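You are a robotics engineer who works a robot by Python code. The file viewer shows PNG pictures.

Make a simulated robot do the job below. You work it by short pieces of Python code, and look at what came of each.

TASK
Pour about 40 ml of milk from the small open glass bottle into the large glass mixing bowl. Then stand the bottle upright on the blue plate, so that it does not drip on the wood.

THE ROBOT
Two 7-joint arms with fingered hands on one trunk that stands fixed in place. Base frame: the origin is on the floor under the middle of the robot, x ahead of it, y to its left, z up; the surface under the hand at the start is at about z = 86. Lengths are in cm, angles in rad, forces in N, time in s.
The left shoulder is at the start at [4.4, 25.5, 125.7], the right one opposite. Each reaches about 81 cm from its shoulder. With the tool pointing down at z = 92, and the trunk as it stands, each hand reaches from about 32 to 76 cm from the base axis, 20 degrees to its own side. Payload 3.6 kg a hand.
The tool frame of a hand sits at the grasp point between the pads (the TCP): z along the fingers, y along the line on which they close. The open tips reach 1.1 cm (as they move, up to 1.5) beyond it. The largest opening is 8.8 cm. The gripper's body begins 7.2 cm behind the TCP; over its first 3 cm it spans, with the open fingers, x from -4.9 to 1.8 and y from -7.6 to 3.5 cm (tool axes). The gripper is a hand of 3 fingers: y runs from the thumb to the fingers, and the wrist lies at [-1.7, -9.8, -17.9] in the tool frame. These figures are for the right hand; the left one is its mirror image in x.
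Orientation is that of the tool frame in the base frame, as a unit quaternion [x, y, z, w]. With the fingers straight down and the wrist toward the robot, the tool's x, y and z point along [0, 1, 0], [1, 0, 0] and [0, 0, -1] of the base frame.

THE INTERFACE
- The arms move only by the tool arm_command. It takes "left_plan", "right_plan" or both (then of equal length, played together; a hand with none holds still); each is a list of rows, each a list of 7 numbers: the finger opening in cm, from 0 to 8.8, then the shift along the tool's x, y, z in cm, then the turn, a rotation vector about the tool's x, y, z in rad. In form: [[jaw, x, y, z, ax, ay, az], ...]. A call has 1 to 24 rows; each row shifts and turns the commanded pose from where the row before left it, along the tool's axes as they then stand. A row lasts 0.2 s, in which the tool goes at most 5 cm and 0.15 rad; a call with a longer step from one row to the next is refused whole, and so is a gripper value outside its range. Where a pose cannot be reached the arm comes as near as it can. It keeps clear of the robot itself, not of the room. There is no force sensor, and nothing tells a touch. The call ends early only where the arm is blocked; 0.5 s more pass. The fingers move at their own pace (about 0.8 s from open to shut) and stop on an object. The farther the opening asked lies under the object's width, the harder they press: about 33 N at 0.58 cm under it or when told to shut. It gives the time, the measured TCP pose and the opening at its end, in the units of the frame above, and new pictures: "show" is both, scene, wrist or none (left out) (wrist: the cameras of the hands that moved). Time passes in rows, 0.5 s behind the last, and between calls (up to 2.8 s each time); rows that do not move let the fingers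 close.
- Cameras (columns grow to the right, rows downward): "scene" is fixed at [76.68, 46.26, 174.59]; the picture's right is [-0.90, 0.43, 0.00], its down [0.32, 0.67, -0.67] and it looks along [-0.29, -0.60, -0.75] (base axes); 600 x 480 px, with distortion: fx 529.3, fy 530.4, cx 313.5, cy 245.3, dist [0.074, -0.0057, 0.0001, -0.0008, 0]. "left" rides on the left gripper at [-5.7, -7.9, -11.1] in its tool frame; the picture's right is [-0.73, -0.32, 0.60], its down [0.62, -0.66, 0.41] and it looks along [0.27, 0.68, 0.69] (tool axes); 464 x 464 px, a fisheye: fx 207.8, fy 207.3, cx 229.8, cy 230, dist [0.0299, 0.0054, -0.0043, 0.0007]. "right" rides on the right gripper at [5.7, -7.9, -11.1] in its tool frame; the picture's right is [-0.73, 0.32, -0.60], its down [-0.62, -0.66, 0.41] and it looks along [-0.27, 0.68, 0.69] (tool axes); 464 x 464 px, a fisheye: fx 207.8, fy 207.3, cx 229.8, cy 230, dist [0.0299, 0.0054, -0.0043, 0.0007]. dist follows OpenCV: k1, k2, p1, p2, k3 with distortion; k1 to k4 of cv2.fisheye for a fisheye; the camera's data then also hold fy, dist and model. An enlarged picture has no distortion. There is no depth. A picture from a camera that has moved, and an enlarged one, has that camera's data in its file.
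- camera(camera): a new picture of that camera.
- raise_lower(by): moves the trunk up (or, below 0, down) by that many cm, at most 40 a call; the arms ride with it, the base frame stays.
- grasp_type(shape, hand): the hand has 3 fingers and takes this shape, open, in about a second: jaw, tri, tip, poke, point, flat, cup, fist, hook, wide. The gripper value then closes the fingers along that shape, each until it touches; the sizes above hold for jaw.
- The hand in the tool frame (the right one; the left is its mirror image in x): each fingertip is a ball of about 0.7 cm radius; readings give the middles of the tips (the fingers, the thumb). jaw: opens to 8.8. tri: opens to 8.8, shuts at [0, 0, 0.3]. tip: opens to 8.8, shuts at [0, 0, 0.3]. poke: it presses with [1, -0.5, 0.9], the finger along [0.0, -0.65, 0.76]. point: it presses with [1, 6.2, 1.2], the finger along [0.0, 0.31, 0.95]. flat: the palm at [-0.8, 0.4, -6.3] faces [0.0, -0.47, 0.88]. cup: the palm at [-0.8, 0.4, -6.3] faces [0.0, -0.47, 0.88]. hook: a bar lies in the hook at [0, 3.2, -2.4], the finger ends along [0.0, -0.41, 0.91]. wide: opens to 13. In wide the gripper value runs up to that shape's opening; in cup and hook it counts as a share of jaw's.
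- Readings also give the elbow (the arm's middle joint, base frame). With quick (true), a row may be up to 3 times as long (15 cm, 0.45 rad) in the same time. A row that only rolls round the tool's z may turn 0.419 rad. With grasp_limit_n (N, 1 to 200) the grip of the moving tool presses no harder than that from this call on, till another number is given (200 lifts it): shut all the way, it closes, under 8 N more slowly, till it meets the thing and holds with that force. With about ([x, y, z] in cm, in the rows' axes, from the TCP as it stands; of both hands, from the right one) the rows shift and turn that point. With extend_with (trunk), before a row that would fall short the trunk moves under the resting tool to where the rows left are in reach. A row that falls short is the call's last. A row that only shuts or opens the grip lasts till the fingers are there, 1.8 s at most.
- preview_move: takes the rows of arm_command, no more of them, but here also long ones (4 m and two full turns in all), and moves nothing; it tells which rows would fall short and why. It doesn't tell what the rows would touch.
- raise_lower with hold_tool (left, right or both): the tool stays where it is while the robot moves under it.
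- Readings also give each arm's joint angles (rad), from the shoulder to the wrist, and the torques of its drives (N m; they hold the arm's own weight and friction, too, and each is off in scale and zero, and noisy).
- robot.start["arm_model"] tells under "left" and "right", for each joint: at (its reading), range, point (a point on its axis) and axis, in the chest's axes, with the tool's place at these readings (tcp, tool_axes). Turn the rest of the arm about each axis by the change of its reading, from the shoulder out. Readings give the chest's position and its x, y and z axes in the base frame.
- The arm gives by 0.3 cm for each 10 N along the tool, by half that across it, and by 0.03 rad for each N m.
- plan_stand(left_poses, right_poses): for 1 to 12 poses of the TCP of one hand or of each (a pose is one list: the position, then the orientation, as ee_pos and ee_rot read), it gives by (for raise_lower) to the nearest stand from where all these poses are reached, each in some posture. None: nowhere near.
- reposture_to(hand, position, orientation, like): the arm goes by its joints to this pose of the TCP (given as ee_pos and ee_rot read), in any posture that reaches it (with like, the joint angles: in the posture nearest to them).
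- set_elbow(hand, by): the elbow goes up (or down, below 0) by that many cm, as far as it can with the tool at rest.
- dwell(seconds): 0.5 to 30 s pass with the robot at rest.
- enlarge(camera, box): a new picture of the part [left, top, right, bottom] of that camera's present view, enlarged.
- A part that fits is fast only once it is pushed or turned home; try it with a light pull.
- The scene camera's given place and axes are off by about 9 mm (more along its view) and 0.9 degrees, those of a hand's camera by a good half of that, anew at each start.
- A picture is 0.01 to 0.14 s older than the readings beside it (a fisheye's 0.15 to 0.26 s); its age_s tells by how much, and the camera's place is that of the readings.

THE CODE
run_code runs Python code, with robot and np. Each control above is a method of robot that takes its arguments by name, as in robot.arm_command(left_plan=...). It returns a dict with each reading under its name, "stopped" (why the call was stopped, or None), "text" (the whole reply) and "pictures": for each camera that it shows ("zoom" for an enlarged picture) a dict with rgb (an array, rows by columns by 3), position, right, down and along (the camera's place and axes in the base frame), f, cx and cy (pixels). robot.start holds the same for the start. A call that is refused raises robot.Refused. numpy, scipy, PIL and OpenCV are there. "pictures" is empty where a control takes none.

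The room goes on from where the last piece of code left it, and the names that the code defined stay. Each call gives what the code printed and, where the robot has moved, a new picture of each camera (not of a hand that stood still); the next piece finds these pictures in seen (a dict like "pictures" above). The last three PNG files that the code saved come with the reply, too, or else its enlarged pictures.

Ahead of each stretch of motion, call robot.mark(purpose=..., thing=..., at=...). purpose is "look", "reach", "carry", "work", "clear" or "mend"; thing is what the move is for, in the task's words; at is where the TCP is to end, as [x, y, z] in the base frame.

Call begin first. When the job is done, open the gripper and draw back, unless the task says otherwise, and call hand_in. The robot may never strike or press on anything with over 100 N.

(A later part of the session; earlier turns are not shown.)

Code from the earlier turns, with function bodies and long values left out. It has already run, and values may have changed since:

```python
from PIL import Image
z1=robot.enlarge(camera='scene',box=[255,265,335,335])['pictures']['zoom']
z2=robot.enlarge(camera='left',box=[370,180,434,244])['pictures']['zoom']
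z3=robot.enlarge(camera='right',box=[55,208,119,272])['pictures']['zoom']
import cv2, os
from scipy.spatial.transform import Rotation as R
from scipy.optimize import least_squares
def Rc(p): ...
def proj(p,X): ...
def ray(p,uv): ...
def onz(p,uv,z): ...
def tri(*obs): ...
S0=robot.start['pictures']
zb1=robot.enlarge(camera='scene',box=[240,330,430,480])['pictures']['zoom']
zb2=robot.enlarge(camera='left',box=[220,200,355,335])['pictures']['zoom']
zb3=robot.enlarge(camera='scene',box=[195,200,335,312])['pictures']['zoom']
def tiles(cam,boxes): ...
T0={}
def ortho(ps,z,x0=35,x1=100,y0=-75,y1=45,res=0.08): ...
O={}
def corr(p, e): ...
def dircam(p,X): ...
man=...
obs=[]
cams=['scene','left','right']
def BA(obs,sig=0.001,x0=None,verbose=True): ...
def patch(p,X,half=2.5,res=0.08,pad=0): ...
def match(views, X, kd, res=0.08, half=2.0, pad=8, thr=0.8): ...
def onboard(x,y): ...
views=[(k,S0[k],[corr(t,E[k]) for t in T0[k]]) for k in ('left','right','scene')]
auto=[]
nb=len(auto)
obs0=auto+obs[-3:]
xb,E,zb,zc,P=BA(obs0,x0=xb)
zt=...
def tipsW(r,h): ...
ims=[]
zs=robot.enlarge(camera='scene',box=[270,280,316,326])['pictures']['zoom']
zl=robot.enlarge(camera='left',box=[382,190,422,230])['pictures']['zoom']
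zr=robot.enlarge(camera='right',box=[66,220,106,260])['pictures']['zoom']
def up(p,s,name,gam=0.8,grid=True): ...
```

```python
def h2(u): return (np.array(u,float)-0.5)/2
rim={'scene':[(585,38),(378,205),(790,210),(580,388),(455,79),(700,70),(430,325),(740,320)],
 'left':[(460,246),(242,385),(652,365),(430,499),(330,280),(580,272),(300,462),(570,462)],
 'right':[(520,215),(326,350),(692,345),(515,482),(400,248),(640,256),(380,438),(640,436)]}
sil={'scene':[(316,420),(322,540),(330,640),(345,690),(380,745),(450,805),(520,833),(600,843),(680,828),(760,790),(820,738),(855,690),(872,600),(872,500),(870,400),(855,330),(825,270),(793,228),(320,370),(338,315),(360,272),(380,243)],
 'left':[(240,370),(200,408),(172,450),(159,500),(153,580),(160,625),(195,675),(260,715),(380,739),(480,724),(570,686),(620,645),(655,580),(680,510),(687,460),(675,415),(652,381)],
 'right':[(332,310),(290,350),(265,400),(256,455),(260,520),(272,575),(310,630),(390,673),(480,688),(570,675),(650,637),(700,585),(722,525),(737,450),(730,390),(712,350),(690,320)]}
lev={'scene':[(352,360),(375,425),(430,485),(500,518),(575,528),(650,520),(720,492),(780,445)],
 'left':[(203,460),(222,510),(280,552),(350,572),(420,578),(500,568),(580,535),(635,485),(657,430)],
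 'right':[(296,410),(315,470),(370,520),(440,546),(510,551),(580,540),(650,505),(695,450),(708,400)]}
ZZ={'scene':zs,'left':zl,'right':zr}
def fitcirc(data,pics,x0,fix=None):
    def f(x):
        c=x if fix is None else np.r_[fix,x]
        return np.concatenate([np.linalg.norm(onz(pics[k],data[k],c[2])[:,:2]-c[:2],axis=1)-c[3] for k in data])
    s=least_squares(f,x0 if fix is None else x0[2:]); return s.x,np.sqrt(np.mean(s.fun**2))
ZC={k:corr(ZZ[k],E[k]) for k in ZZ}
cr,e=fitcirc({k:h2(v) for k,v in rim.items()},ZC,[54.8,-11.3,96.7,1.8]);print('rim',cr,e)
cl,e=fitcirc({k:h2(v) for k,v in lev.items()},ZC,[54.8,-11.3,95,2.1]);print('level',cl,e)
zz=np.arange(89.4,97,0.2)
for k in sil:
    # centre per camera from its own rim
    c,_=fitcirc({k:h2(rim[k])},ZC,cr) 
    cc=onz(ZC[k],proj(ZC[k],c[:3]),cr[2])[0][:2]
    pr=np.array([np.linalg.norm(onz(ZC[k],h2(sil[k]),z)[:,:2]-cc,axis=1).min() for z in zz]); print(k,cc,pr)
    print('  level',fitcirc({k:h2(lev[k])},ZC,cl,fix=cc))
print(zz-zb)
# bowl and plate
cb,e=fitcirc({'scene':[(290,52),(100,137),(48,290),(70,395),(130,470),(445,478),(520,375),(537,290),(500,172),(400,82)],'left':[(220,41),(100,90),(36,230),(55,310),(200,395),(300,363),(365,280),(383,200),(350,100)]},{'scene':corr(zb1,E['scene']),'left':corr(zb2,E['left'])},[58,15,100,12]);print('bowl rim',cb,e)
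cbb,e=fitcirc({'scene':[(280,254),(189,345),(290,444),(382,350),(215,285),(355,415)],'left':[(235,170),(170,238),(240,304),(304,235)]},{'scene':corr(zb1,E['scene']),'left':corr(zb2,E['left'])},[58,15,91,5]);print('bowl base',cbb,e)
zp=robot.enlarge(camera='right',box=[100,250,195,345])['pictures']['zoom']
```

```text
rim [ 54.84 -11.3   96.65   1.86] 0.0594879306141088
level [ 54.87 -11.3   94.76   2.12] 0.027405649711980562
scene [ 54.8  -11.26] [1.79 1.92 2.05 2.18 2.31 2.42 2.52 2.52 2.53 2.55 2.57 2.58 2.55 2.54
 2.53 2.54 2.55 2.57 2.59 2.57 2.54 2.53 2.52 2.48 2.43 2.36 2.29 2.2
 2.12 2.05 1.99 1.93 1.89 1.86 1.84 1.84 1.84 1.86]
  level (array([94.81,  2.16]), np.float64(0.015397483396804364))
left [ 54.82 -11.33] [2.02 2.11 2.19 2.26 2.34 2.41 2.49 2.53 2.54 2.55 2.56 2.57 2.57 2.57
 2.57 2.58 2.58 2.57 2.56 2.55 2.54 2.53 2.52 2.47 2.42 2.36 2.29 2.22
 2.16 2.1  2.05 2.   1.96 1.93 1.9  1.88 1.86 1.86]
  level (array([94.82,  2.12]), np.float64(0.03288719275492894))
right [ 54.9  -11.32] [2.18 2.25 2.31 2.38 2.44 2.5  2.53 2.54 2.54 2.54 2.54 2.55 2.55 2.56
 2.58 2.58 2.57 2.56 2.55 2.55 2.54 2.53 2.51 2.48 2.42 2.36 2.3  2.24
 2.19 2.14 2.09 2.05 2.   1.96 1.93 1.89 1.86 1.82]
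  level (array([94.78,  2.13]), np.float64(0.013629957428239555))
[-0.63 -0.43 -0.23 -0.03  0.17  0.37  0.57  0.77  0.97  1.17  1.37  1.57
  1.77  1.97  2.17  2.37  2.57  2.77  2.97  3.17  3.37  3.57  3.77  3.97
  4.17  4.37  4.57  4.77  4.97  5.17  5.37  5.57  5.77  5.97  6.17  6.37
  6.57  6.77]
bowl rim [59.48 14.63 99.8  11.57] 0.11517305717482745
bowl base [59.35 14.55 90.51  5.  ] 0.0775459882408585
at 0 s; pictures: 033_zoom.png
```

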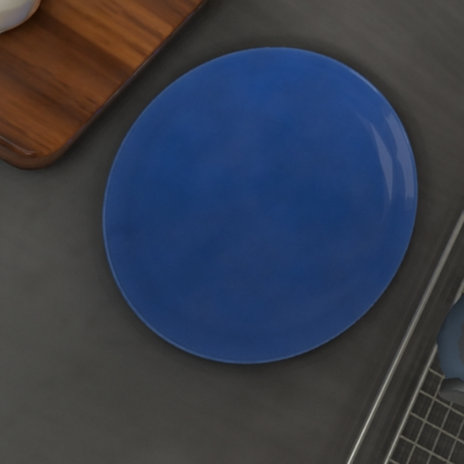

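```python
cp,e=fitcirc({'scene':[(265,68),(140,106),(69,220),(110,305),(245,352),(380,316),(454,200),(410,110)],'right':[(270,47),(160,102),(103,215),(140,318),(245,363),(360,318),(417,190),(375,86)]},{'scene':corr(zb3,E['scene']),'right':corr(zp,E['right'])},[55,-32,88,9.7]);print('plate',cp,e)
hp=np.array([0.22,0.35,0.6,3.6,4.0,4.4,4.77,5.2,5.6,6.0,6.6]); rp=np.array([2.1,2.28,2.41,2.41,2.37,2.26,2.12,1.88,1.68,1.62,1.68])
def vol(theta,c,hp=hp,rp=rp):
    # liquid where h*cos - s*sin <= c  (s toward the pour side)
    h=np.linspace(hp[0],hp[-1],800); r=np.interp(h,hp,rp)
    if theta<1e-4: A=np.where(h<=c,np.pi*r*r,0)
    else:
        s=np.clip((h*np.cos(theta)-c)/np.sin(theta)/r,-1,1); A=r*r*(np.arccos(s)-s*np.sqrt(1-s*s))
    return np.sum((A[1:]+A[:-1])/2*np.diff(h))
def cap(th,head=0,hp=hp,rp=rp): return vol(th,hp[-1]*np.cos(th)-rp[-1]*np.sin(th)+head,hp,rp)
V0=vol(0,4.77);print('V0',V0)
for d in range(35,95,5): print(d,round(V0-cap(np.radians(d)),1),round(V0-cap(np.radians(d),0.15),1))
AM=robot.start['arm_model']['right']
def chest(r): return np.array(r['chest position']),np.array(r['chest axes']).T
def FK(q,r=robot.start,am=AM):
    Rr=np.eye(3);t=np.zeros(3);pts=[]
    for i in range(7):
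        p=np.array(am['point'][i]);a=np.array(am['axis'][i]);a/=np.linalg.norm(a); pts.append(Rr@p+t)
        Ri=R.from_rotvec(a*(q[i]-am['at'][i])).as_matrix(); t=t+Rr@(p-Ri@p);Rr=Rr@Ri
    c,C=chest(r); return c+C@(Rr@np.array(am['tcp'])+t),C@Rr@np.array(am['tool_axes']).T,np.array([c+C@p for p in pts])
print(FK(robot.start['right_joint angles'])[:2])
lo,hi=np.array(AM['range']).T
def IK(p,Rm,q0,r=robot.start):
    def f(q):
        a,b,_=FK(q,r); return np.r_[(a-p),30*R.from_matrix(b@Rm.T).as_rotvec(),0.05*(q-q0)]
    s=least_squares(f,np.clip(q0,lo+1e-3,hi-1e-3),bounds=(lo,hi)); return s.x,np.linalg.norm(s.fun[:6])
def grip(psi,phi):
    psi,phi=np.radians([psi,phi]); z=np.array([np.cos(phi)*np.cos(psi),np.cos(phi)*np.sin(psi),-np.sin(phi)]);y=np.array([np.sin(psi),-np.cos(psi),0]);return np.c_[np.cross(y,z),y,z]
def tilt(al,th): 
    al=np.radians(al); return R.from_rotvec(np.radians(th)*np.array([-np.sin(al),np.cos(al),0])).as_matrix()
q=np.array(robot.start['right_joint angles'])
for psi in (45,60):
    Rg=grip(psi,38); qg,e=IK(np.array([54.8,-11.3,92.6]),Rg,q); print('grasp',psi,qg,round(e,2),FK(qg)[2][[3,5]].ravel())
    qq,e=IK(np.array([54.9,-31.8,89.4]),grip(psi-15,38),qg); print('  plate',qq,round(e,2),FK(qq)[2][[3,5]].ravel())
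    for pp in (psi,psi+15):
      for b in (30,50):
        qq=qg
        for th in (0,40,75):
            Rm=tilt(pp+b,th)@grip(pp,38); qq,e=IK(np.array([59,9,103.]),Rm,qq)
        print('  pour',pp,b,qq,round(e,2),FK(qq)[2][[3,5]].ravel(),'cam',np.array([59,9,103.])+Rm@[5.7,-7.9,-11.1])
za=robot.enlarge(camera='scene',box=[355,95,605,315])
zc_=robot.enlarge(camera='scene',box=[230,0,400,100])
```

```text
plate [ 54.9  -31.96  88.06   9.94] 0.11217865637911131
V0 80.47465792560158
35 -5.8 -7.9
40 -2.1 -4.5
45 2.4 -0.4
50 8.0 4.8
55 14.9 11.3
60 23.7 19.6
65 33.3 29.1
70 42.6 38.5
75 51.3 47.5
80 59.4 55.8
85 66.6 63.4
90 72.9 70.2
(array([ 47.36, -29.42, 129.66]), array([[ 0.,  1.,  0.],
       [ 1., -0., -0.],
       [-0.,  0., -1.]]))
grasp 45 [ 0.4   0.37 -0.75  1.81 -0.28 -1.06  2.04] 0.0 [ 16.37 -34.8   98.34  37.18 -15.08 102.3 ]
  plate [ 0.22  0.66 -0.49  1.78 -0.22 -0.89  2.21] 0.0 [ 10.92 -43.52 101.    36.9  -30.89  99.1 ]
  pour 45 30 [ 1.34 -0.4  -1.57  0.82  0.16 -1.8   1.48] 4.39 [ 30.86 -10.56 117.85  43.02  15.45 114.21] cam [ 52.65  21.87 106.5 ]
  pour 45 50 [ 1.17 -0.4  -1.57  0.83 -0.35 -1.66  1.55] 0.56 [ 29.07 -10.56 113.37  40.18  15.58 107.79] cam [ 48.93  19.8  103.34]
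  pour 60 30 [ 1.32 -0.4  -1.57  0.82  0.09 -1.64  1.37] 0.65 [ 30.7  -10.56 117.36  42.65  15.53 113.54] cam [ 49.54  19.79 106.5 ]
  pour 60 50 [ 1.02 -0.21 -1.39  1.14 -0.59 -1.46  1.37] 0.0 [ 29.23 -16.   109.09  39.19  11.15 107.67] cam [ 46.48  16.82 103.34]
grasp 60 [ 0.27  0.25 -0.43  1.8   0.09 -0.84  1.39] 0.0 [ 13.27 -31.89  96.39  38.76 -19.51 102.3 ]
  plate [ 0.11  0.5  -0.15  1.72  0.24 -0.65  1.44] 0.0 [  8.71 -40.15  98.42  37.28 -35.58  99.1 ]
  pour 60 30 [ 1.32 -0.4  -1.57  0.82  0.09 -1.64  1.37] 0.65 [ 30.7  -10.56 117.35  42.65  15.53 113.54] cam [ 49.54  19.79 106.5 ]
  pour 60 50 [ 0.83 -0.28 -1.1   1.14 -0.89 -1.32  1.21] 0.0 [ 25.62 -14.34 105.52  39.19  11.15 107.67] cam [ 46.48  16.82 103.34]
  pour 75 30 [ 1.01 -0.3  -1.12  1.11 -0.43 -1.46  0.96] 0.0 [ 28.69 -13.78 109.71  41.63  11.85 113.45] cam [ 47.07  16.97 106.5 ]
  pour 75 50 [ 0.81 -0.1  -1.12  1.36 -0.74 -1.09  1.12] 0.0 [ 26.26 -19.63 104.03  39.31   5.95 107.67] cam [ 44.88  13.32 103.34]
Traceback (most recent call last):
  File "code8", line 42, in <module>
    za=robot.enlarge(camera='scene',box=[355,95,605,315])
Refused: 605 is not a number from 0 to 600
at 0 s; pictures: none, as the robot has not moved
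```

```python
def pose(r,h='right'): return np.array(r[h+'_ee_pos'],float),R.from_quat(r[h+'_ee_rot']).as_matrix()
def rows(p0,R0,poses,jaw):
    out=[];J=np.broadcast_to(jaw,(len(poses),))
    for (p,Rm),j in zip(poses,J):
        out.append([float(j)]+list(map(float,R0.T@(p-p0)))+list(map(float,R.from_matrix(R0.T@Rm).as_rotvec()))); p0,R0=p,Rm
    return out
def ease(n): t=np.arange(1,n+1)/n; return (1-np.cos(np.pi*t))/2
def slerp(A,B,s): return A@R.from_rotvec(s*R.from_matrix(A.T@B).as_rotvec()).as_matrix()
def bez(P,s):
    P=[np.array(p,float) for p in P]
    while len(P)>1: P=[(1-s)*a+s*b for a,b in zip(P[:-1],P[1:])]
    return P[0]
def mx(rw): a=np.array(rw); return len(a),np.linalg.norm(a[:,1:4],axis=1).max().round(2),np.linalg.norm(a[:,4:],axis=1).max().round(3)
PHI=38
Rg=grip(58,PHI); B=np.array([54.84,-11.3,90.03])
pg=B+[0,0,2.65]-0.35*Rg[:,2]
pre=pg-8.5*Rg[:,2]
p0,R0=pose(robot.start)
path1=[(bez([p0,p0+[0,2,-10],pre-7*Rg[:,2]+[0,0,2],pre],s),slerp(R0,Rg,s)) for s in ease(16)]
rw1=rows(p0,R0,path1,8.8);print(mx(rw1),pre,pg)
print(robot.preview_move(right_plan=rw1)['text'])
for pp,al in((70,110),(65,110),(75,115)):
    Rp=grip(pp,PHI)
    seq=[path1[5],path1[10],(pre,Rg),(pg,Rg),(pg+[0,0,10],Rg),(np.array([59.5,7,104.]),Rp),(np.array([59.5,7,103.5]),tilt(al,40)@Rp),(np.array([59.5,7.5,103.]),tilt(al,78)@Rp),(np.array([59.5,7,104.]),Rp),(np.array([55,-20,102.]),grip(52,PHI)),(np.array([54.9,-32,89.2]),grip(48,PHI))]
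    r=robot.preview_move(right_plan=rows(p0,R0,seq,8.8)); print(pp,al,r['text'])
print({k:v for k,v in r.items() if k!='text'})
za=robot.enlarge(camera='scene',box=[355,95,600,315])
```

```text
(16, np.float64(3.66), np.float64(0.103)) [ 51.14 -17.21  98.13] [ 54.69 -11.53  92.9 ]
every row is in reach
right fingertips at the last pose, as now bent (base frame): [[55.9, -19.1, 98.9], [55.2, -20.1, 97.3], [46.8, -14.3, 98.2]]
70 110 every row is in reach
right fingertips at the last pose, as now bent (base frame): [[59.2, -34.7, 90.0], [58.4, -35.6, 88.4], [51.1, -28.5, 89.3]]
65 110 every row is in reach
right fingertips at the last pose, as now bent (base frame): [[59.2, -34.7, 90.0], [58.4, -35.6, 88.4], [51.1, -28.5, 89.3]]
75 115 every row is in reach
right fingertips at the last pose, as now bent (base frame): [[59.2, -34.7, 90.0], [58.4, -35.6, 88.4], [51.1, -28.5, 89.3]]
{'stopped': None, 'every row is in reach': '', 'right fingertips at the last pose, as now bent (base frame)': [[59.2, -34.7, 90.0], [58.4, -35.6, 88.4], [51.1, -28.5, 89.3]], 'pictures': {}}
at 0 s; pictures: scene, 038_zoom.png
```

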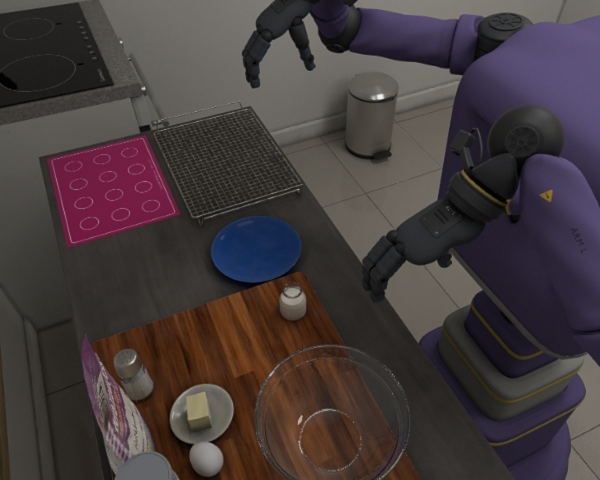

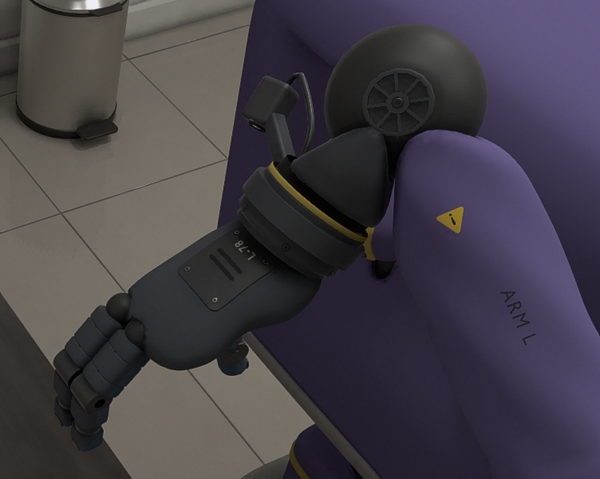

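```python
robot.mark(purpose='reach',thing='small open glass bottle',at=[round(float(v),1) for v in pg])
r1=robot.arm_command(right_plan=rw1,show='both'); print(r1['text'])
cmd=path1[-1]
```

```text
time: 4.3
left_ee_pos: [48.97, 13.2, 124.09]
left_ee_rot: [0.707, 0.707, 0.0, -0.001]
left_width: 8.78
left_shape: jaw
left_fingertips: [[-1.04, 5.11, 0.31], [1.01, 5.09, 0.27], [-0.06, -5.15, 0.09]]
left_joint angles: [1.527, 0.456, -0.869, 1.906, 0.983, -2.016, 1.07]
left_joint torques: [14.46, -0.22, 4.24, -0.44, -0.62, 0.26, -0.09]
left_elbow: [33.5, 37.11, 124.68]
right_ee_pos: [51.13, -17.14, 98.27]
right_ee_rot: [0.786, 0.436, 0.383, -0.214]
right_width: 8.78
right_shape: jaw
right_fingertips: [[1.01, 5.03, 0.28], [-0.98, 5.09, 0.3], [-0.05, -5.08, 0.1]]
right_joint angles: [0.4, 0.744, -0.684, 2.107, 0.138, -0.956, 1.897]
right_joint torques: [10.96, 6.03, 6.16, 2.84, -0.35, 0.42, 0.01]
right_elbow: [14.61, -45.08, 103.64]
right joints allow a turn about the tool's z of: [1.92, -5.934]
trunk travel left (down, up): [-40.0, 35.7]
chest position: [2.8, -0.02, 125.79]
chest axes: [[0.9978, 0.0, -0.0661], [0.0, 1.0, 0.0003], [0.0661, -0.0003, 0.9978]]
at 4 s; pictures: scene, right
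```

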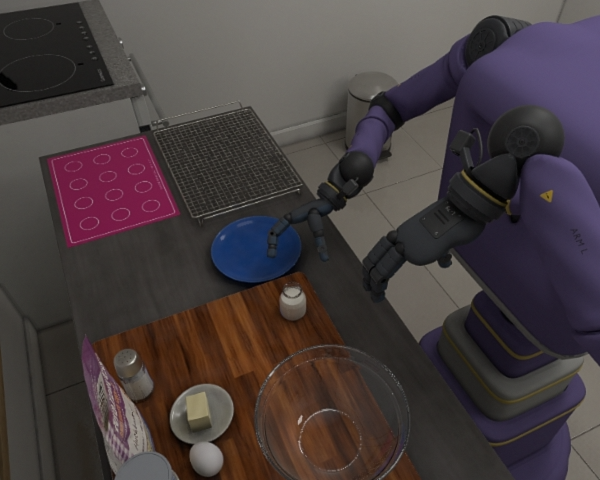

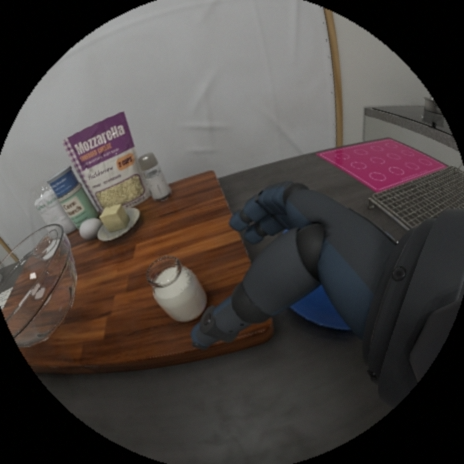

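```python
S1=robot.camera(camera='right')['pictures']['right']
T1=tiles('right',[[x,y,x+100,y+100] for x,y in [(60,215),(140,165),(60,280),(140,270),(320,125),(364,125)]])
zr1=robot.enlarge(camera='right',box=[138,248,218,328])['pictures']['zoom']
zl1=robot.enlarge(camera='left',box=[364,170,464,270])['pictures']['zoom']
zs1=robot.enlarge(camera='scene',box=[240,170,380,330])['pictures']['zoom']
q=corr(zr1,E['right'])
def circ(c,r,u=(0,0,1),n=72):
    u=np.array(u,float);u/=np.linalg.norm(u);a=np.cross(u,[1,0.1,0]);a/=np.linalg.norm(a);b=np.cross(u,a);t=np.linspace(0,2*np.pi,n)
    return np.array(c)+r*(np.outer(np.cos(t),a)+np.outer(np.sin(t),b))
def draw(im,q,P3,s,col=(0,255,0),dots=True):
    for u in proj(q,P3)*s+(s-1)/2:
        if abs(u).max()<1e4: cv2.circle(im,tuple(np.round(u).astype(int)),1,col,-1)
def drawb(im,q,base,u,s):
    u=np.array(u,float)
    for h,r_ in((6.62,1.86),(0.55,2.53),(3.7,2.53)): draw(im,q,circ(base+h*u,r_,u),s)
im=up(zr1,2,None); drawb(im,q,B,(0,0,1),2); draw(im,q,circ(B+[0,0,4.77],2.12),2,(255,0,0)); Image.fromarray(im).save('a.png')
im=up(zs1,2,None); q=corr(zs1,E['scene']); drawb(im,q,B,(0,0,1),2); 
for X in tipsW(r1,'right'):
    u=proj(q,X)[0]*2+.5; rr=2*0.7*q['f']/((X-q['position'])@q['along']); cv2.circle(im,tuple(np.round(u).astype(int)),int(rr),(0,255,0),1)
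Image.fromarray(im).save('b.png')
Image.fromarray(ortho([corr(t,E['right']) for t in T1],zb)[0]).save('c.png')
```

```text
at 4 s; pictures: a.png, b.png, c.png
```

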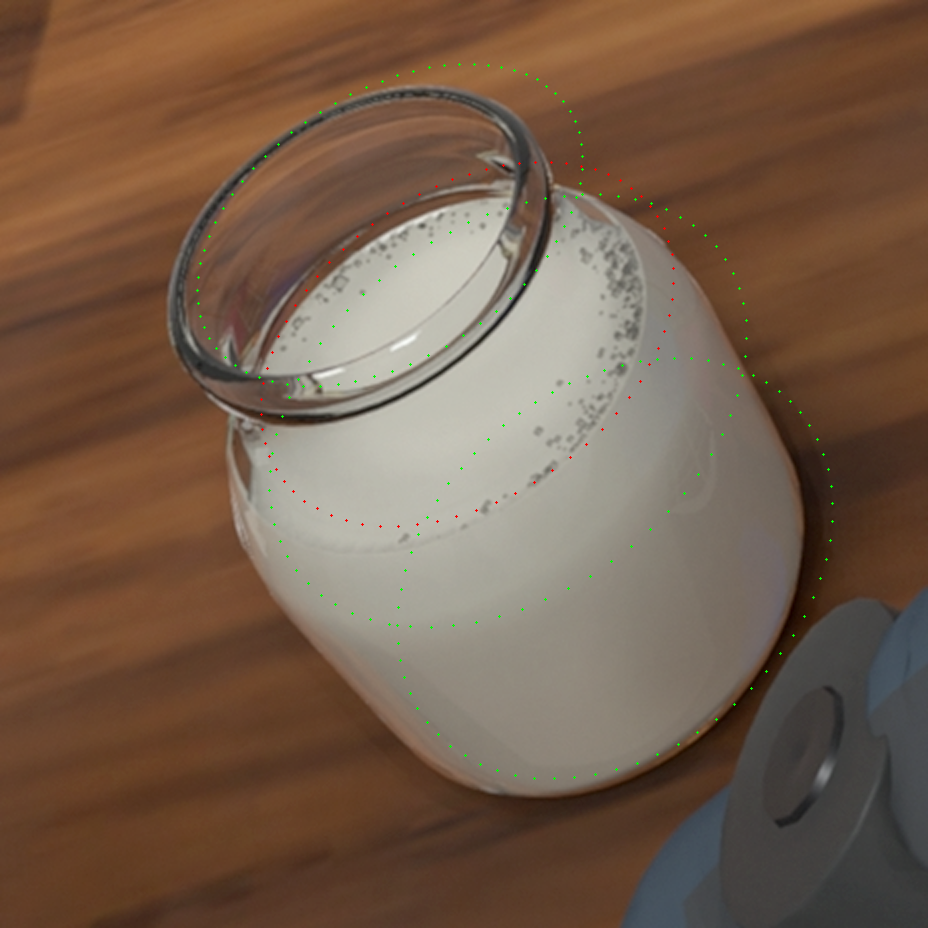

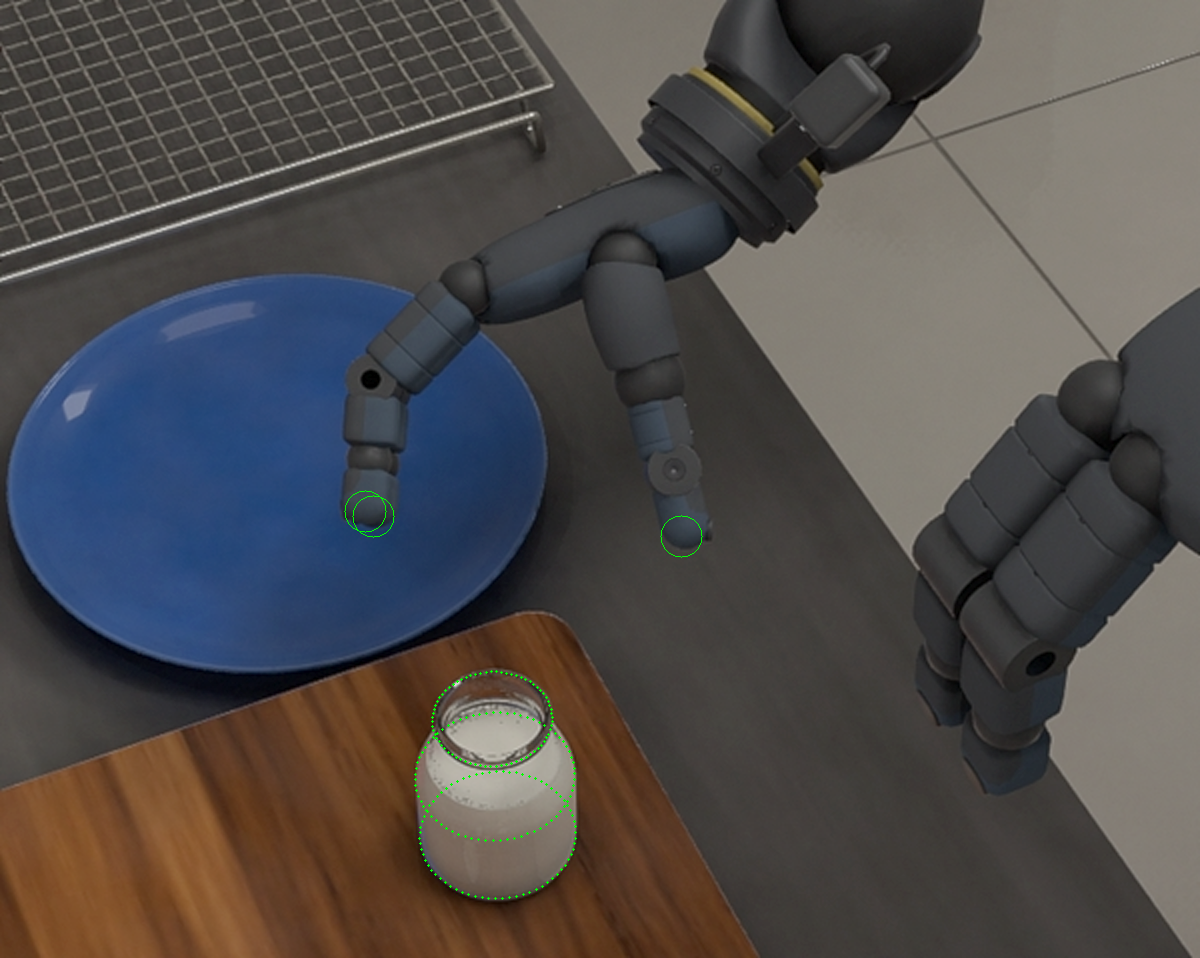

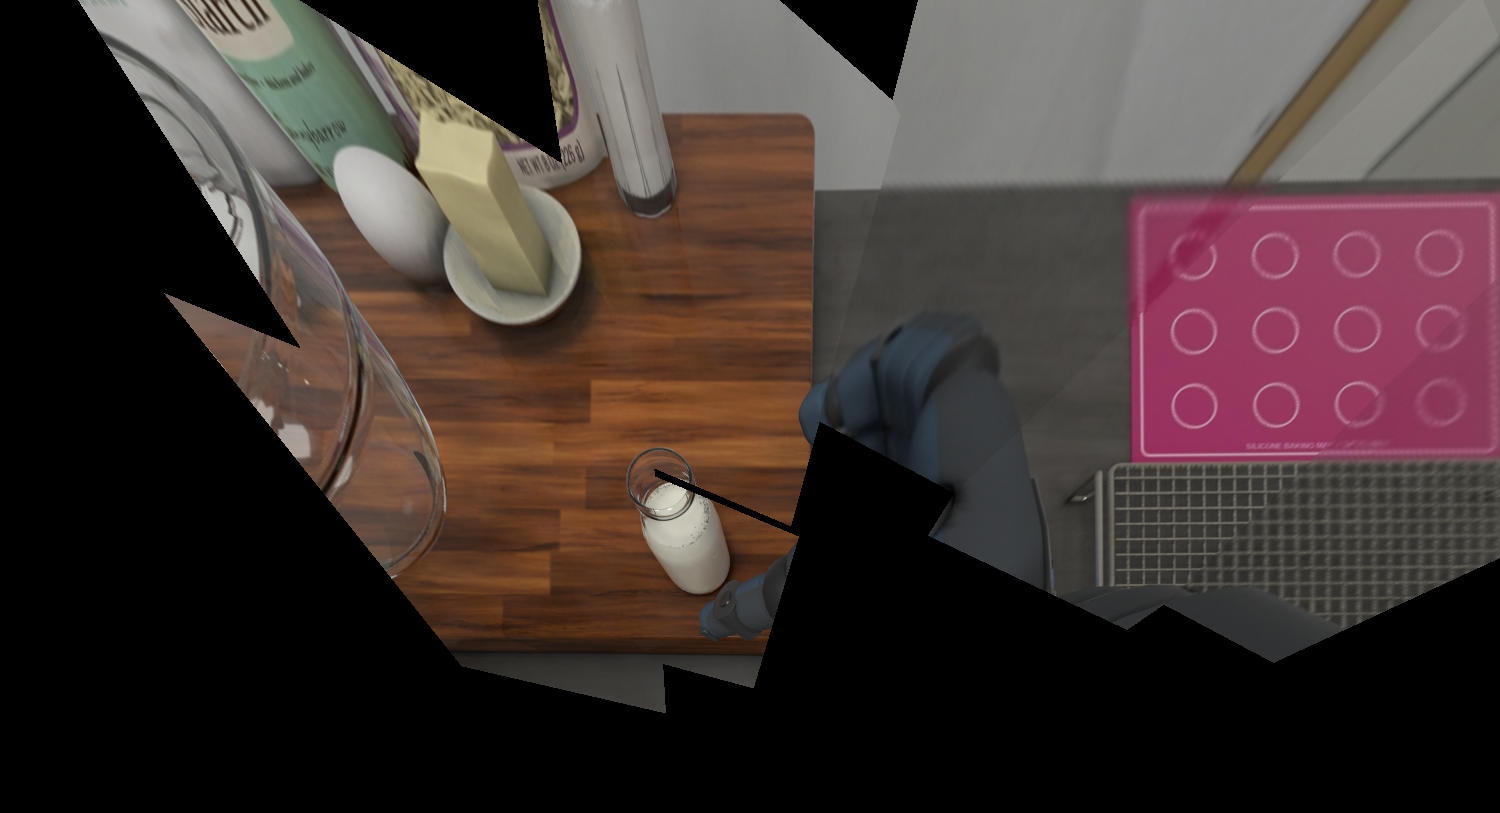

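```python
def onboard2(x,y):
    if not(50.5<x<89 and -18<y<8): return False
    for cx,cy,r in [(55,-11.3,5),(59,-9,5),(60,15,15),(77,2,8),(82,4,7),(86,-9,6),(88,10,14),(52,-17,5)]:
        if np.hypot(x-cx,y-cy)<r: return False
    return True
views=[('right',S1,[corr(t,E['right']) for t in T1])]+[(k,S0[k],[corr(t,E[k]) for t in T0[k]]) for k in ('left','right','scene')]
auto1=[]
for x in np.arange(51,89,1.5):
    for y in np.arange(-17,8,1.5):
        if onboard2(x,y):
            m=match(views,np.array([x,y,zb]),'b',pad=12,thr=0.8)
            if m: auto1.append(m)
nb=len(auto1)
for x in np.arange(69,92,3.5):
    for y in np.arange(-75,-51,3.5):
        m=match(views,np.array([x,y,zc]),'c',thr=0.8,pad=22,half=2.5)
        if m: auto1.append(m)
print(nb,len(auto1),[len(m[1]) for m in auto1])
xb2,E2,zb2_,zc2,P=BA(obs0+auto1,x0=xb,sig=0.001)
rim['r1']=[(420,85),(300,127),(200,215),(167,310),(200,385),(290,424),(400,392),(490,333),(545,245),(552,180),(515,112)]
lev['r1']=[(290,540),(350,552),(420,546),(490,517),(560,472),(620,395),(645,320),(640,255),(610,210)]
sil['r1']=[(232,417),(227,460),(234,520),(268,590),(310,642),(370,712),(425,765),(470,788),(540,798),(620,785),(700,742),(760,672),(795,600),(804,520),(795,465),(755,380),(705,292),(660,232),(600,197),(556,184)]
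ZC={k:corr(ZZ[k],E2[k]) for k in ZZ}; ZC['r1']=corr(zr1,E2['right'])
cr,e=fitcirc({k:h2(v) for k,v in rim.items()},ZC,cr);print('rim',cr,e)
cl,e=fitcirc({k:h2(v) for k,v in lev.items()},ZC,cl);print('level',cl,e)
for k in ZC: print(k,fitcirc({k:h2(lev[k])},ZC,cl,fix=cl[:2]))
print(np.array([np.linalg.norm(onz(ZC['r1'],h2(sil['r1']),z)[:,:2]-cl[:2],axis=1).min() for z in zb2_+np.arange(0,6.7,0.2)]))
cb,e=fitcirc({'scene':[(290,52),(100,137),(48,290),(70,395),(130,470),(445,478),(520,375),(537,290),(500,172),(400,82)],'left':[(220,41),(100,90),(36,230),(55,310),(200,395),(300,363),(365,280),(383,200),(350,100)]},{'scene':corr(zb1,E2['scene']),'left':corr(zb2,E2['left'])},[58,15,100,12]);print('bowl rim',cb,e)
cp,e=fitcirc({'scene':[(265,68),(140,106),(69,220),(110,305),(245,352),(380,316),(454,200),(410,110)],'right':[(270,47),(160,102),(103,215),(140,318),(245,363),(360,318),(417,190),(375,86)]},{'scene':corr(zb3,E2['scene']),'right':corr(zp,E2['right'])},[55,-32,88,9.7]);print('plate',cp,e)
```

```text
44 89 [3, 3, 3, 3, 3, 3, 3, 3, 3, 3, 3, 3, 4, 3, 3, 3, 3, 3, 4, 3, 3, 4, 3, 3, 4, 4, 3, 2, 3, 3, 3, 4, 3, 3, 3, 3, 2, 3, 4, 4, 4, 4, 4, 4, 2, 2, 2, 2, 2, 2, 2, 2, 2, 3, 2, 2, 2, 2, 3, 3, 3, 2, 2, 2, 3, 3, 3, 4, 2, 2, 3, 3, 3, 3, 4, 3, 3, 3, 3, 3, 3, 2, 3, 3, 3, 3, 3, 3, 2]
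scene [ 1.09 -0.29 -0.3 ] [-0.43  0.08  0.07] sd [0.17 0.15 0.12] [0.31 0.29 0.34]
left [-0.  -0.   0.2] [-0.04  0.35  1.01] sd [0.11 0.11 0.11] [0.12 0.14 0.21]
right [ 0.33 -0.21  0.33] [ 0.05 -0.35 -0.95] sd [0.06 0.07 0.11] [0.11 0.1  0.22]
zb 90.27306508654031 zc 86.49380052773195 [0.16 0.18] rms 0.4172193431555105 med 0.06991147645049506
rim [ 54.91 -10.84  96.77   1.88] 0.06690819494022825
level [ 54.93 -10.85  94.9    2.13] 0.027805184089330522
scene (array([94.77,  2.07]), np.float64(0.029871003850353458))
left (array([94.97,  2.14]), np.float64(0.014971153620073277))
right (array([94.95,  2.13]), np.float64(0.011340739444304254))
r1 (array([94.94,  2.16]), np.float64(0.015597179663162595))
[2.31 2.42 2.49 2.54 2.56 2.59 2.58 2.57 2.57 2.57 2.57 2.58 2.58 2.56
 2.55 2.55 2.55 2.54 2.53 2.52 2.48 2.42 2.32 2.2  2.08 1.98 1.9  1.84
 1.79 1.77 1.78 1.81 1.86 1.94]
bowl rim [59.61 15.01 99.91 11.52] 0.10768070811393878
plate [ 54.88 -31.47  88.21   9.92] 0.11490201305412934
at 4 s; pictures: none, as the robot has not moved
```

```python
B=np.array([54.88,-11.03,90.17])
pg=B+[0,0,2.55]-0.3*Rg[:,2]
path2=[(cmd[0]+(pg-cmd[0])*s,Rg) for s in ease(7)]
rw2=rows(*cmd,path2,np.linspace(8.8,7.2,7)); print(mx(rw2),pg)
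robot.mark(purpose='reach',thing='small open glass bottle',at=[round(float(v),1) for v in pg])
r2=robot.arm_command(right_plan=rw2,show='both'); cmd=path2[-1]
def rep(r): print(r['stopped'],r['time'],r['right_ee_pos'],r['right_ee_rot'],'w',r['right_width'],r['right_fingertips'],'q',r['right_joint angles'],'tau',r['right_joint torques'],'elbow',r['right_elbow'],'chest',r['chest position']); p,Rm=pose(r); print('err',p-cmd[0],np.degrees(R.from_matrix(Rm@cmd[1].T).as_rotvec()))
rep(r2)
zs2=robot.enlarge(camera='scene',box=[255,245,345,335])['pictures']['zoom']
zl2=robot.enlarge(camera='left',box=[372,180,442,250])['pictures']['zoom']
zr2=robot.enlarge(camera='right',box=[150,180,330,360])['pictures']['zoom']
```

```text
(7, np.float64(1.94), np.float64(0.0)) [ 54.75 -11.23  92.9 ]
None 6.2 [54.68, -11.04, 93.18] [0.787, 0.436, 0.382, -0.212] w 7.2 [[1.0, 4.24, 0.36], [-1.03, 4.31, 0.45], [0.02, -4.39, 0.37]] q [0.456, 0.501, -0.777, 1.836, -0.016, -0.881, 1.887] tau [12.21, 3.03, 5.44, 3.67, -0.46, 0.44, 0.03] elbow [16.89, -38.58, 100.3] chest [2.82, 0.01, 125.79]
err [-0.07  0.19  0.28] [-0.15  0.13 -0.01]
at 6 s; pictures: scene, right, 053_zoom.png, 054_zoom.png, 055_zoom.png
```

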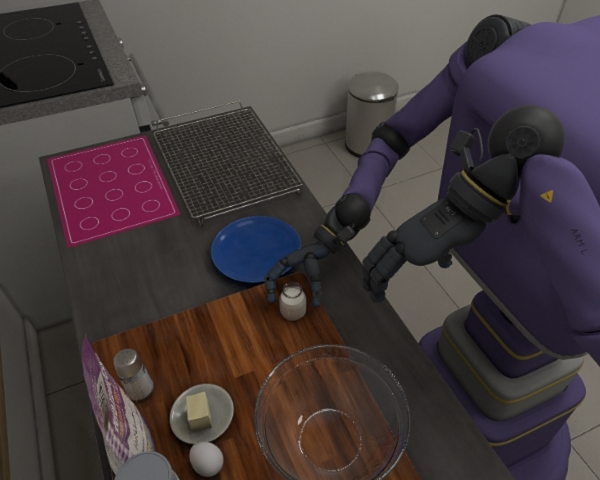

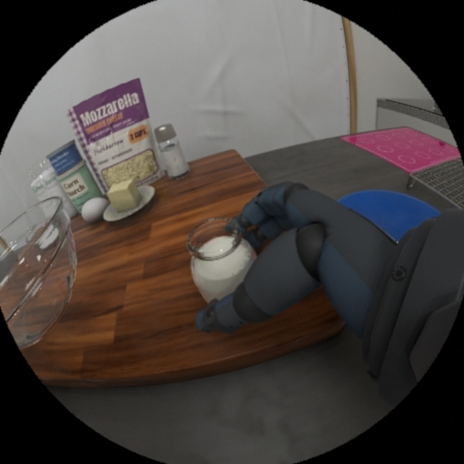

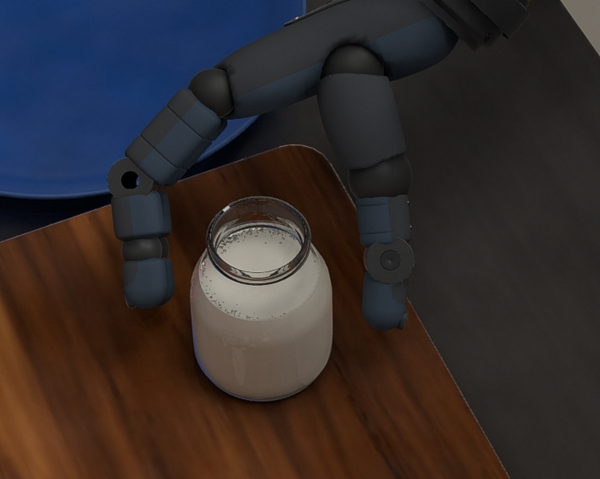

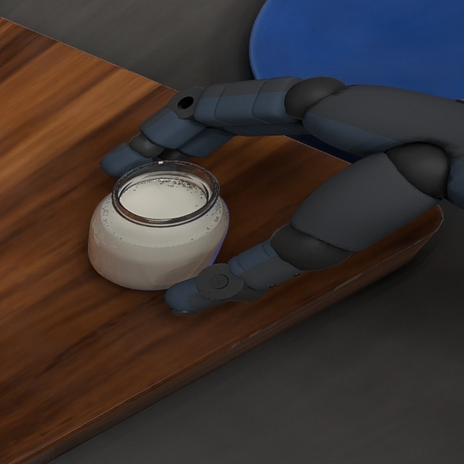

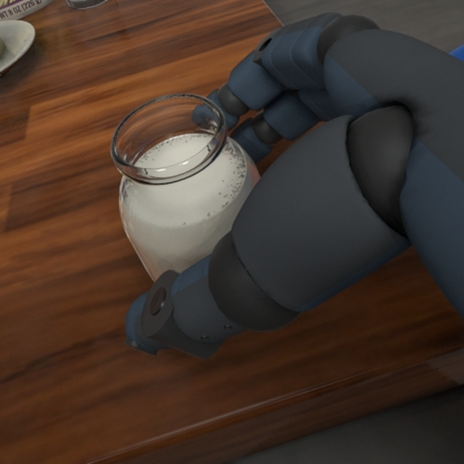

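```python
qs,ql,qr=corr(zs2,E2['scene']),corr(zl2,E2['left']),corr(zr2,E2['right'])
m_=tri((qs,[259,239]),(ql,[166,192]));f_=tri((qs,[148,288]),(ql,[116,161]));t_=tri((qs,[385,307]),(ql,[181,296]))
print(m_,f_,t_); print(tipsW(r2,'right'))
p,Rm=pose(r2)
print('mouth in tool (rel tips)',Rm.T@(m_[0]-[0,0,4.0]-(f_[0]+t_[0])/2)+(np.array(r2['right_fingertips'][0])+r2['right_fingertips'][2])/2)
ims=[]
for z,q in((zl2,ql),(zr2,qr)):
    im=up(z,1.5,None); drawb(im,q,np.array([54.91,-10.84,90.17]),(0,0,1),1.5)
    for X in tipsW(r2,'right'):
        for c in (circ(X,0.7,X-q['position'],30),): draw(im,q,c,1.5,(255,255,0))
    ims.append(im)
Image.fromarray(np.hstack(ims)).save('a.png')
```

```text
(array([ 54.92, -10.74,  96.99]), [0.09, 0.09]) (array([ 58.65, -12.17,  94.58]), [0.1, 0.1]) (array([51.31, -8.17, 94.17]), [0.12, 0.12])
[[ 58.75 -12.52  93.74]
 [ 58.18 -13.56  92.09]
 [ 51.12  -8.46  92.97]]
mouth in tool (rel tips) [-0.9   0.17  0.81]
at 6 s; pictures: a.png
```

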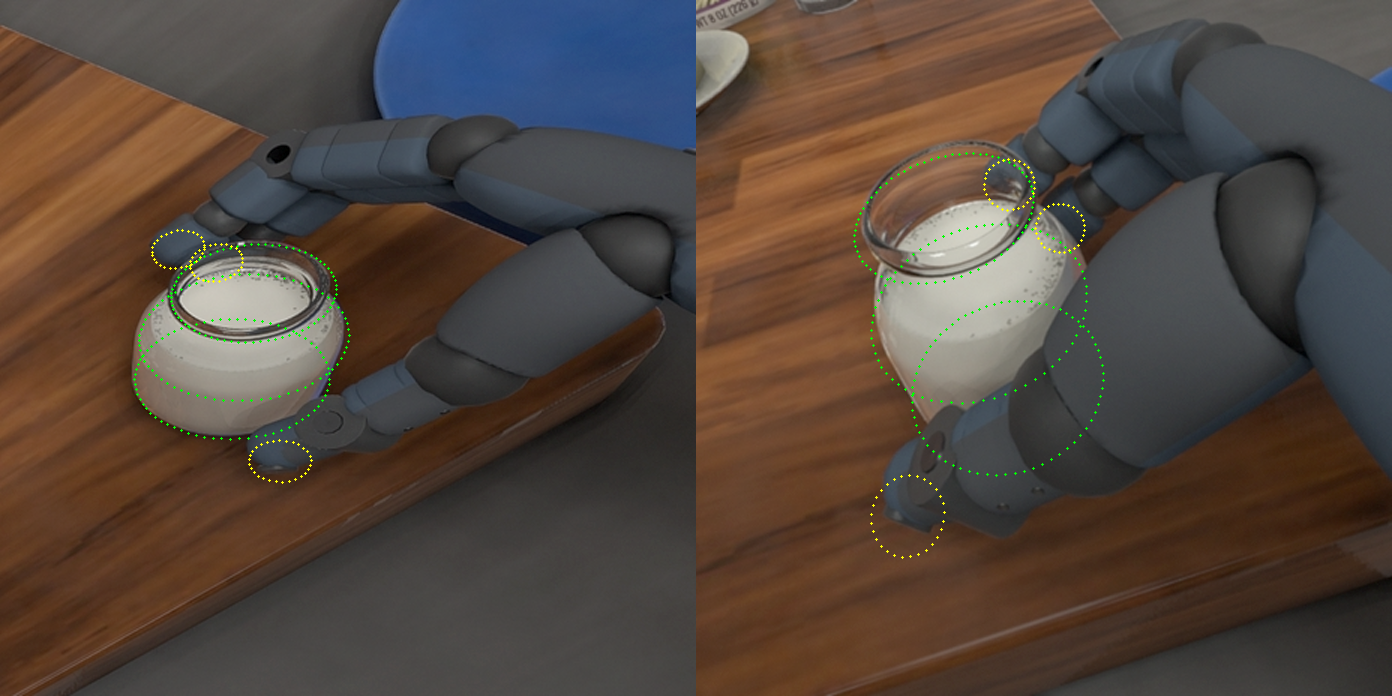

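```python
p,Rm=pose(r2)
path3=[(p+[0,0,-0.25],Rm),(p+[0,0,-0.45],Rm),(p+[0,0,-0.45],Rm),(p+[0,0,-0.45],Rm),(p+[0,0,-0.45],Rm)]
rw3=rows(p,Rm,path3,[6.8,6.3,5.7,0,0])
robot.mark(purpose='reach',thing='small open glass bottle',at=[round(float(v),1) for v in path3[-1][0]])
r3=robot.arm_command(right_plan=rw3,grasp_limit_n=16,show='both'); cmd=path3[-1]; rep(r3)
zs3=robot.enlarge(camera='scene',box=[255,255,335,335])['pictures']['zoom']
zl3=robot.enlarge(camera='left',box=[377,185,432,240])['pictures']['zoom']
zr3=robot.enlarge(camera='right',box=[165,195,295,325])['pictures']['zoom']
```

```text
None 8.6 [54.64, -11.19, 92.61] [0.787, 0.436, 0.382, -0.212] w 4.7 [[1.01, 2.95, 0.33], [-0.97, 3.03, 0.36], [-0.06, -3.35, 0.22]] q [0.449, 0.499, -0.775, 1.826, -0.024, -0.869, 1.888] tau [11.64, 2.68, 4.98, 3.56, -0.37, 0.56, 0.01] elbow [16.89, -38.61, 100.16] chest [2.82, -0.0, 125.79]
err [-0.04 -0.15 -0.12] [0. 0. 0.]
at 9 s; pictures: scene, right, 058_zoom.png, 059_zoom.png, 060_zoom.png
```

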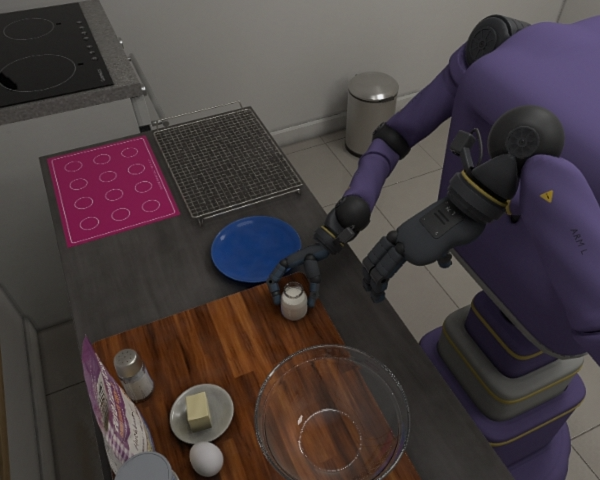

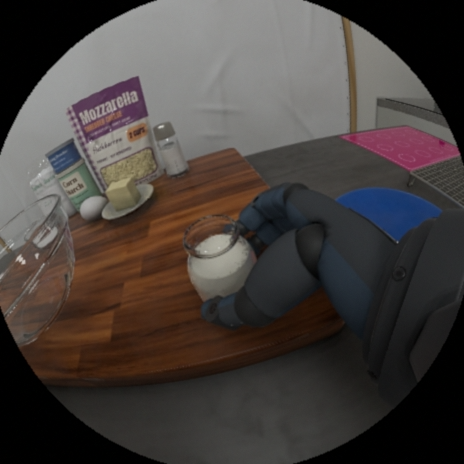

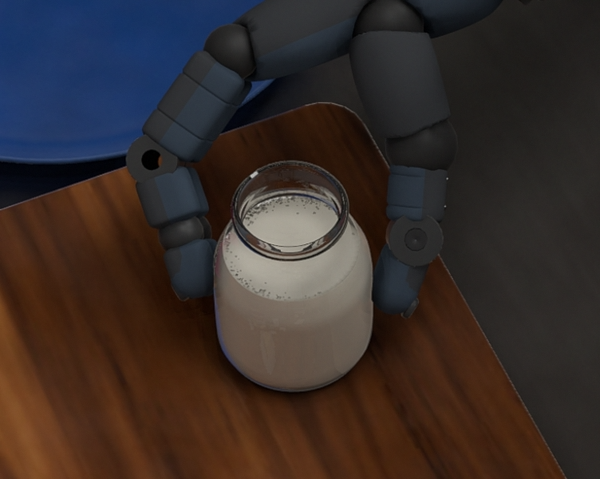

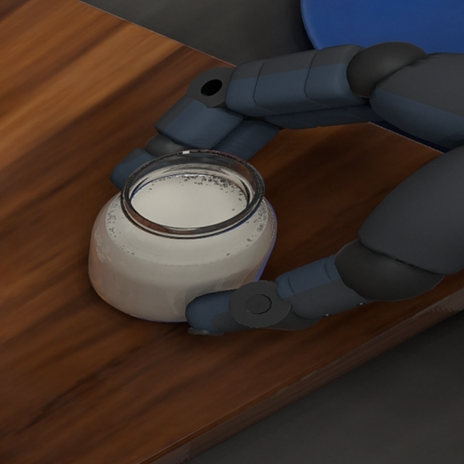

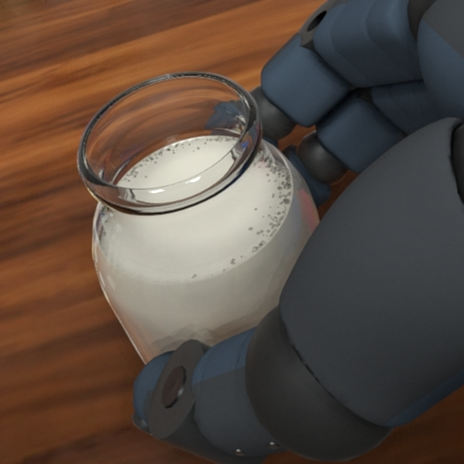

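```python
p3,R3=pose(r3)
qs,ql,qr=corr(zs3,E2['scene']),corr(zl3,E2['left']),corr(zr3,E2['right'])
print(tri((qs,[290,209]),(ql,[193,194])))
Bw=np.array([54.78,-10.75,90.17])
bt=R3.T@(Bw-p3); ut=R3.T@np.array([0,0,1.]); print('bottle base in tool',bt,'axis',ut)
SP=[((0,-3.35,0.2),.9),((0,-3.9,-1.7),1.1),((0,-4.2,-4.5),1.3),((0,-3,-8),1.7),((1,3,.3),.9),((-1,3,.3),.9),((1,4.6,-2.7),1.2),((-1,4.6,-2.7),1.2),((-1,3,-5.5),1.3),((-3.2,1,-7.),1.7),((-3.2,-2,-9),1.7),((-1.7,-4.4,-10.7),4.4),((-1.7,-7,-14.2),4.4),((-1.7,-9.8,-17.9),4.8),((5.9,-8.5,-11.8),2.4),((3.5,-6.5,-11),1.5)]
SP+=[(tuple(bt+ut*h),2.6) for h in (1.0,2.5,4)]+[(tuple(bt+ut*6),1.95)]
SC=np.array([s[0] for s in SP]);SR=np.array([s[1] for s in SP])
BC=np.array([59.55,14.9]); bowl=np.vstack([circ([*BC,z],r_) for z,r_ in((99.9,11.6),(99.9,11.1),(98,10.9),(96,10.3),(94,9.2),(92,7.3),(90.8,5))])
pl,Rl=pose(r3,'left'); LC=pl+(SC[:16]*[-1,1,1])@Rl.T; LC=np.vstack([LC,tipsW(r3,'left')])
def clear(p,Rm):
    C=p+SC@Rm.T; d=np.linalg.norm(C[:,None]-bowl[None],axis=2).min(1)-SR
    dl=(np.linalg.norm(C[:,None]-LC[None],axis=2)-np.r_[SR[:16],1,1,1]).min(1)-SR
    return round(d.min(),1),int(d.argmin()),round(dl.min(),1)
AL=108; Rp=R.from_rotvec([0,0,np.radians(14)]).as_matrix()@R3
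dv=np.array([np.cos(np.radians(AL)),np.sin(np.radians(AL)),0])
lt=bt+6.6*ut+1.7*Rp.T@dv
def pourpose(th):
    Rm=tilt(AL,th)@Rp
    lip=np.array([59.9,13.0,0])-dv*np.interp(th,[0,25,45,70],[3,1.5,0.5,0])+[0,0,np.interp(th,[0,25,45,60,70,80],[108.5,105.5,102.8,101.4,100.9,100.9])]
    return lip-Rm@lt,Rm
for th in (0,15,25,35,45,55,65,70,75,80):
    p,Rm=pourpose(th); print(th,p,clear(p,Rm),'cam',p+Rm@[5.7,-7.9,-11.1])
TH0=25
pe,Re=pourpose(TH0)
path4=[]
for s in ease(22):
    p=bez([p3,p3+[0,0,12],np.array([55.5,-10,109.5]),np.array([59.5,1,107.5]),pe],s)
    a=np.clip((s-0.1)/0.8,0,1); a=a*a*(3-2*a); b=np.clip((s-0.6)/0.4,0,1)**1.5
    path4.append((p,tilt(AL,TH0*b)@slerp(R3,Rp,a)))
rw4=rows(p3,R3,path4,0); print(mx(rw4)); print([clear(*x) for x in path4]); print(np.array([x[0] for x in path4]))
print(robot.preview_move(right_plan=rows(p3,R3,path4+[pourpose(50),pourpose(78)],0))['text'])
```

```text
(array([ 54.71, -10.68,  96.9 ]), [0.05, 0.05])
bottle base in tool [-1.64 -0.11  1.86] axis [ 0.79 -0.   -0.62]
0 [ 61.32   8.07 104.34] (np.float64(2.8), 16, np.float64(6.9)) cam [ 52.21   5.57 115.69]
15 [ 61.36   7.97 103.23] (np.float64(1.8), 16, np.float64(6.8)) cam [ 51.34   8.25 114.08]
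25 [ 61.34   8.01 102.63] (np.float64(1.4), 16, np.float64(7.7)) cam [ 50.76  10.03 112.73]
35 [ 61.32   8.07 101.96] (np.float64(1.1), 16, np.float64(8.7)) cam [ 50.22  11.68 111.01]
45 [ 61.27   8.24 101.36] (np.float64(0.9), 16, np.float64(8.0)) cam [ 49.71  13.25 109.08]
55 [ 61.26   8.26 101.22] (np.float64(0.7), 16, np.float64(7.6)) cam [ 49.33  14.42 107.38]
65 [ 61.21   8.41 101.32] (np.float64(0.7), 16, np.float64(7.6)) cam [ 49.    15.45 105.72]
70 [ 61.17   8.54 101.48] (np.float64(0.8), 16, np.float64(7.8)) cam [ 48.85  15.9  104.95]
75 [ 61.15   8.6  101.88] (np.float64(1.0), 16, np.float64(7.9)) cam [ 48.75  16.22 104.4 ]
80 [ 61.12   8.7  102.27] (np.float64(1.2), 16, np.float64(8.1)) cam [ 48.66  16.48 103.82]
(22, np.float64(2.09), np.float64(0.067))
[(np.float64(12.9), 18, np.float64(27.9)), (np.float64(12.7), 18, np.float64(27.4)), (np.float64(12.3), 18, np.float64(26.8)), (np.float64(12.0), 18, np.float64(25.9)), (np.float64(11.7), 18, np.float64(24.9)), (np.float64(11.5), 17, np.float64(23.9)), (np.float64(11.1), 16, np.float64(23.0)), (np.float64(10.6), 16, np.float64(22.0)), (np.float64(10.0), 16, np.float64(21.0)), (np.float64(9.2), 16, np.float64(19.8)), (np.float64(8.1), 16, np.float64(18.4)), (np.float64(6.8), 16, np.float64(16.9)), (np.float64(5.4), 16, np.float64(15.1)), (np.float64(3.9), 16, np.float64(13.0)), (np.float64(2.5), 16, np.float64(10.9)), (np.float64(1.4), 16, np.float64(9.2)), (np.float64(0.8), 16, np.float64(7.9)), (np.float64(0.6), 16, np.float64(7.3)), (np.float64(0.8), 16, np.float64(7.2)), (np.float64(1.1), 16, np.float64(7.4)), (np.float64(1.3), 16, np.float64(7.6)), (np.float64(1.4), 16, np.float64(7.7))]
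[[ 54.64 -11.19  92.85]
 [ 54.64 -11.19  93.56]
 [ 54.65 -11.17  94.69]
 [ 54.68 -11.13  96.15]
 [ 54.73 -11.03  97.84]
 [ 54.83 -10.82  99.63]
 [ 55.   -10.46 101.41]
 [ 55.25  -9.88 103.05]
 [ 55.6   -9.04 104.45]
 [ 56.05  -7.92 105.55]
 [ 56.6   -6.5  106.29]
 [ 57.22  -4.82 106.68]
 [ 57.88  -2.96 106.72]
 [ 58.56  -1.02 106.48]
 [ 59.2    0.91 106.01]
 [ 59.79   2.72 105.4 ]
 [ 60.29   4.33 104.72]
 [ 60.69   5.66 104.06]
 [ 60.98   6.7  103.47]
 [ 61.19   7.44 103.02]
 [ 61.3    7.87 102.73]
 [ 61.34   8.01 102.63]]
every row is in reach
right fingertips at the last pose, as now bent (base frame): [[63.9, 9.9, 103.3], [63.7, 8.0, 103.9], [58.7, 8.2, 100.0]]
at 9 s; pictures: scene
```

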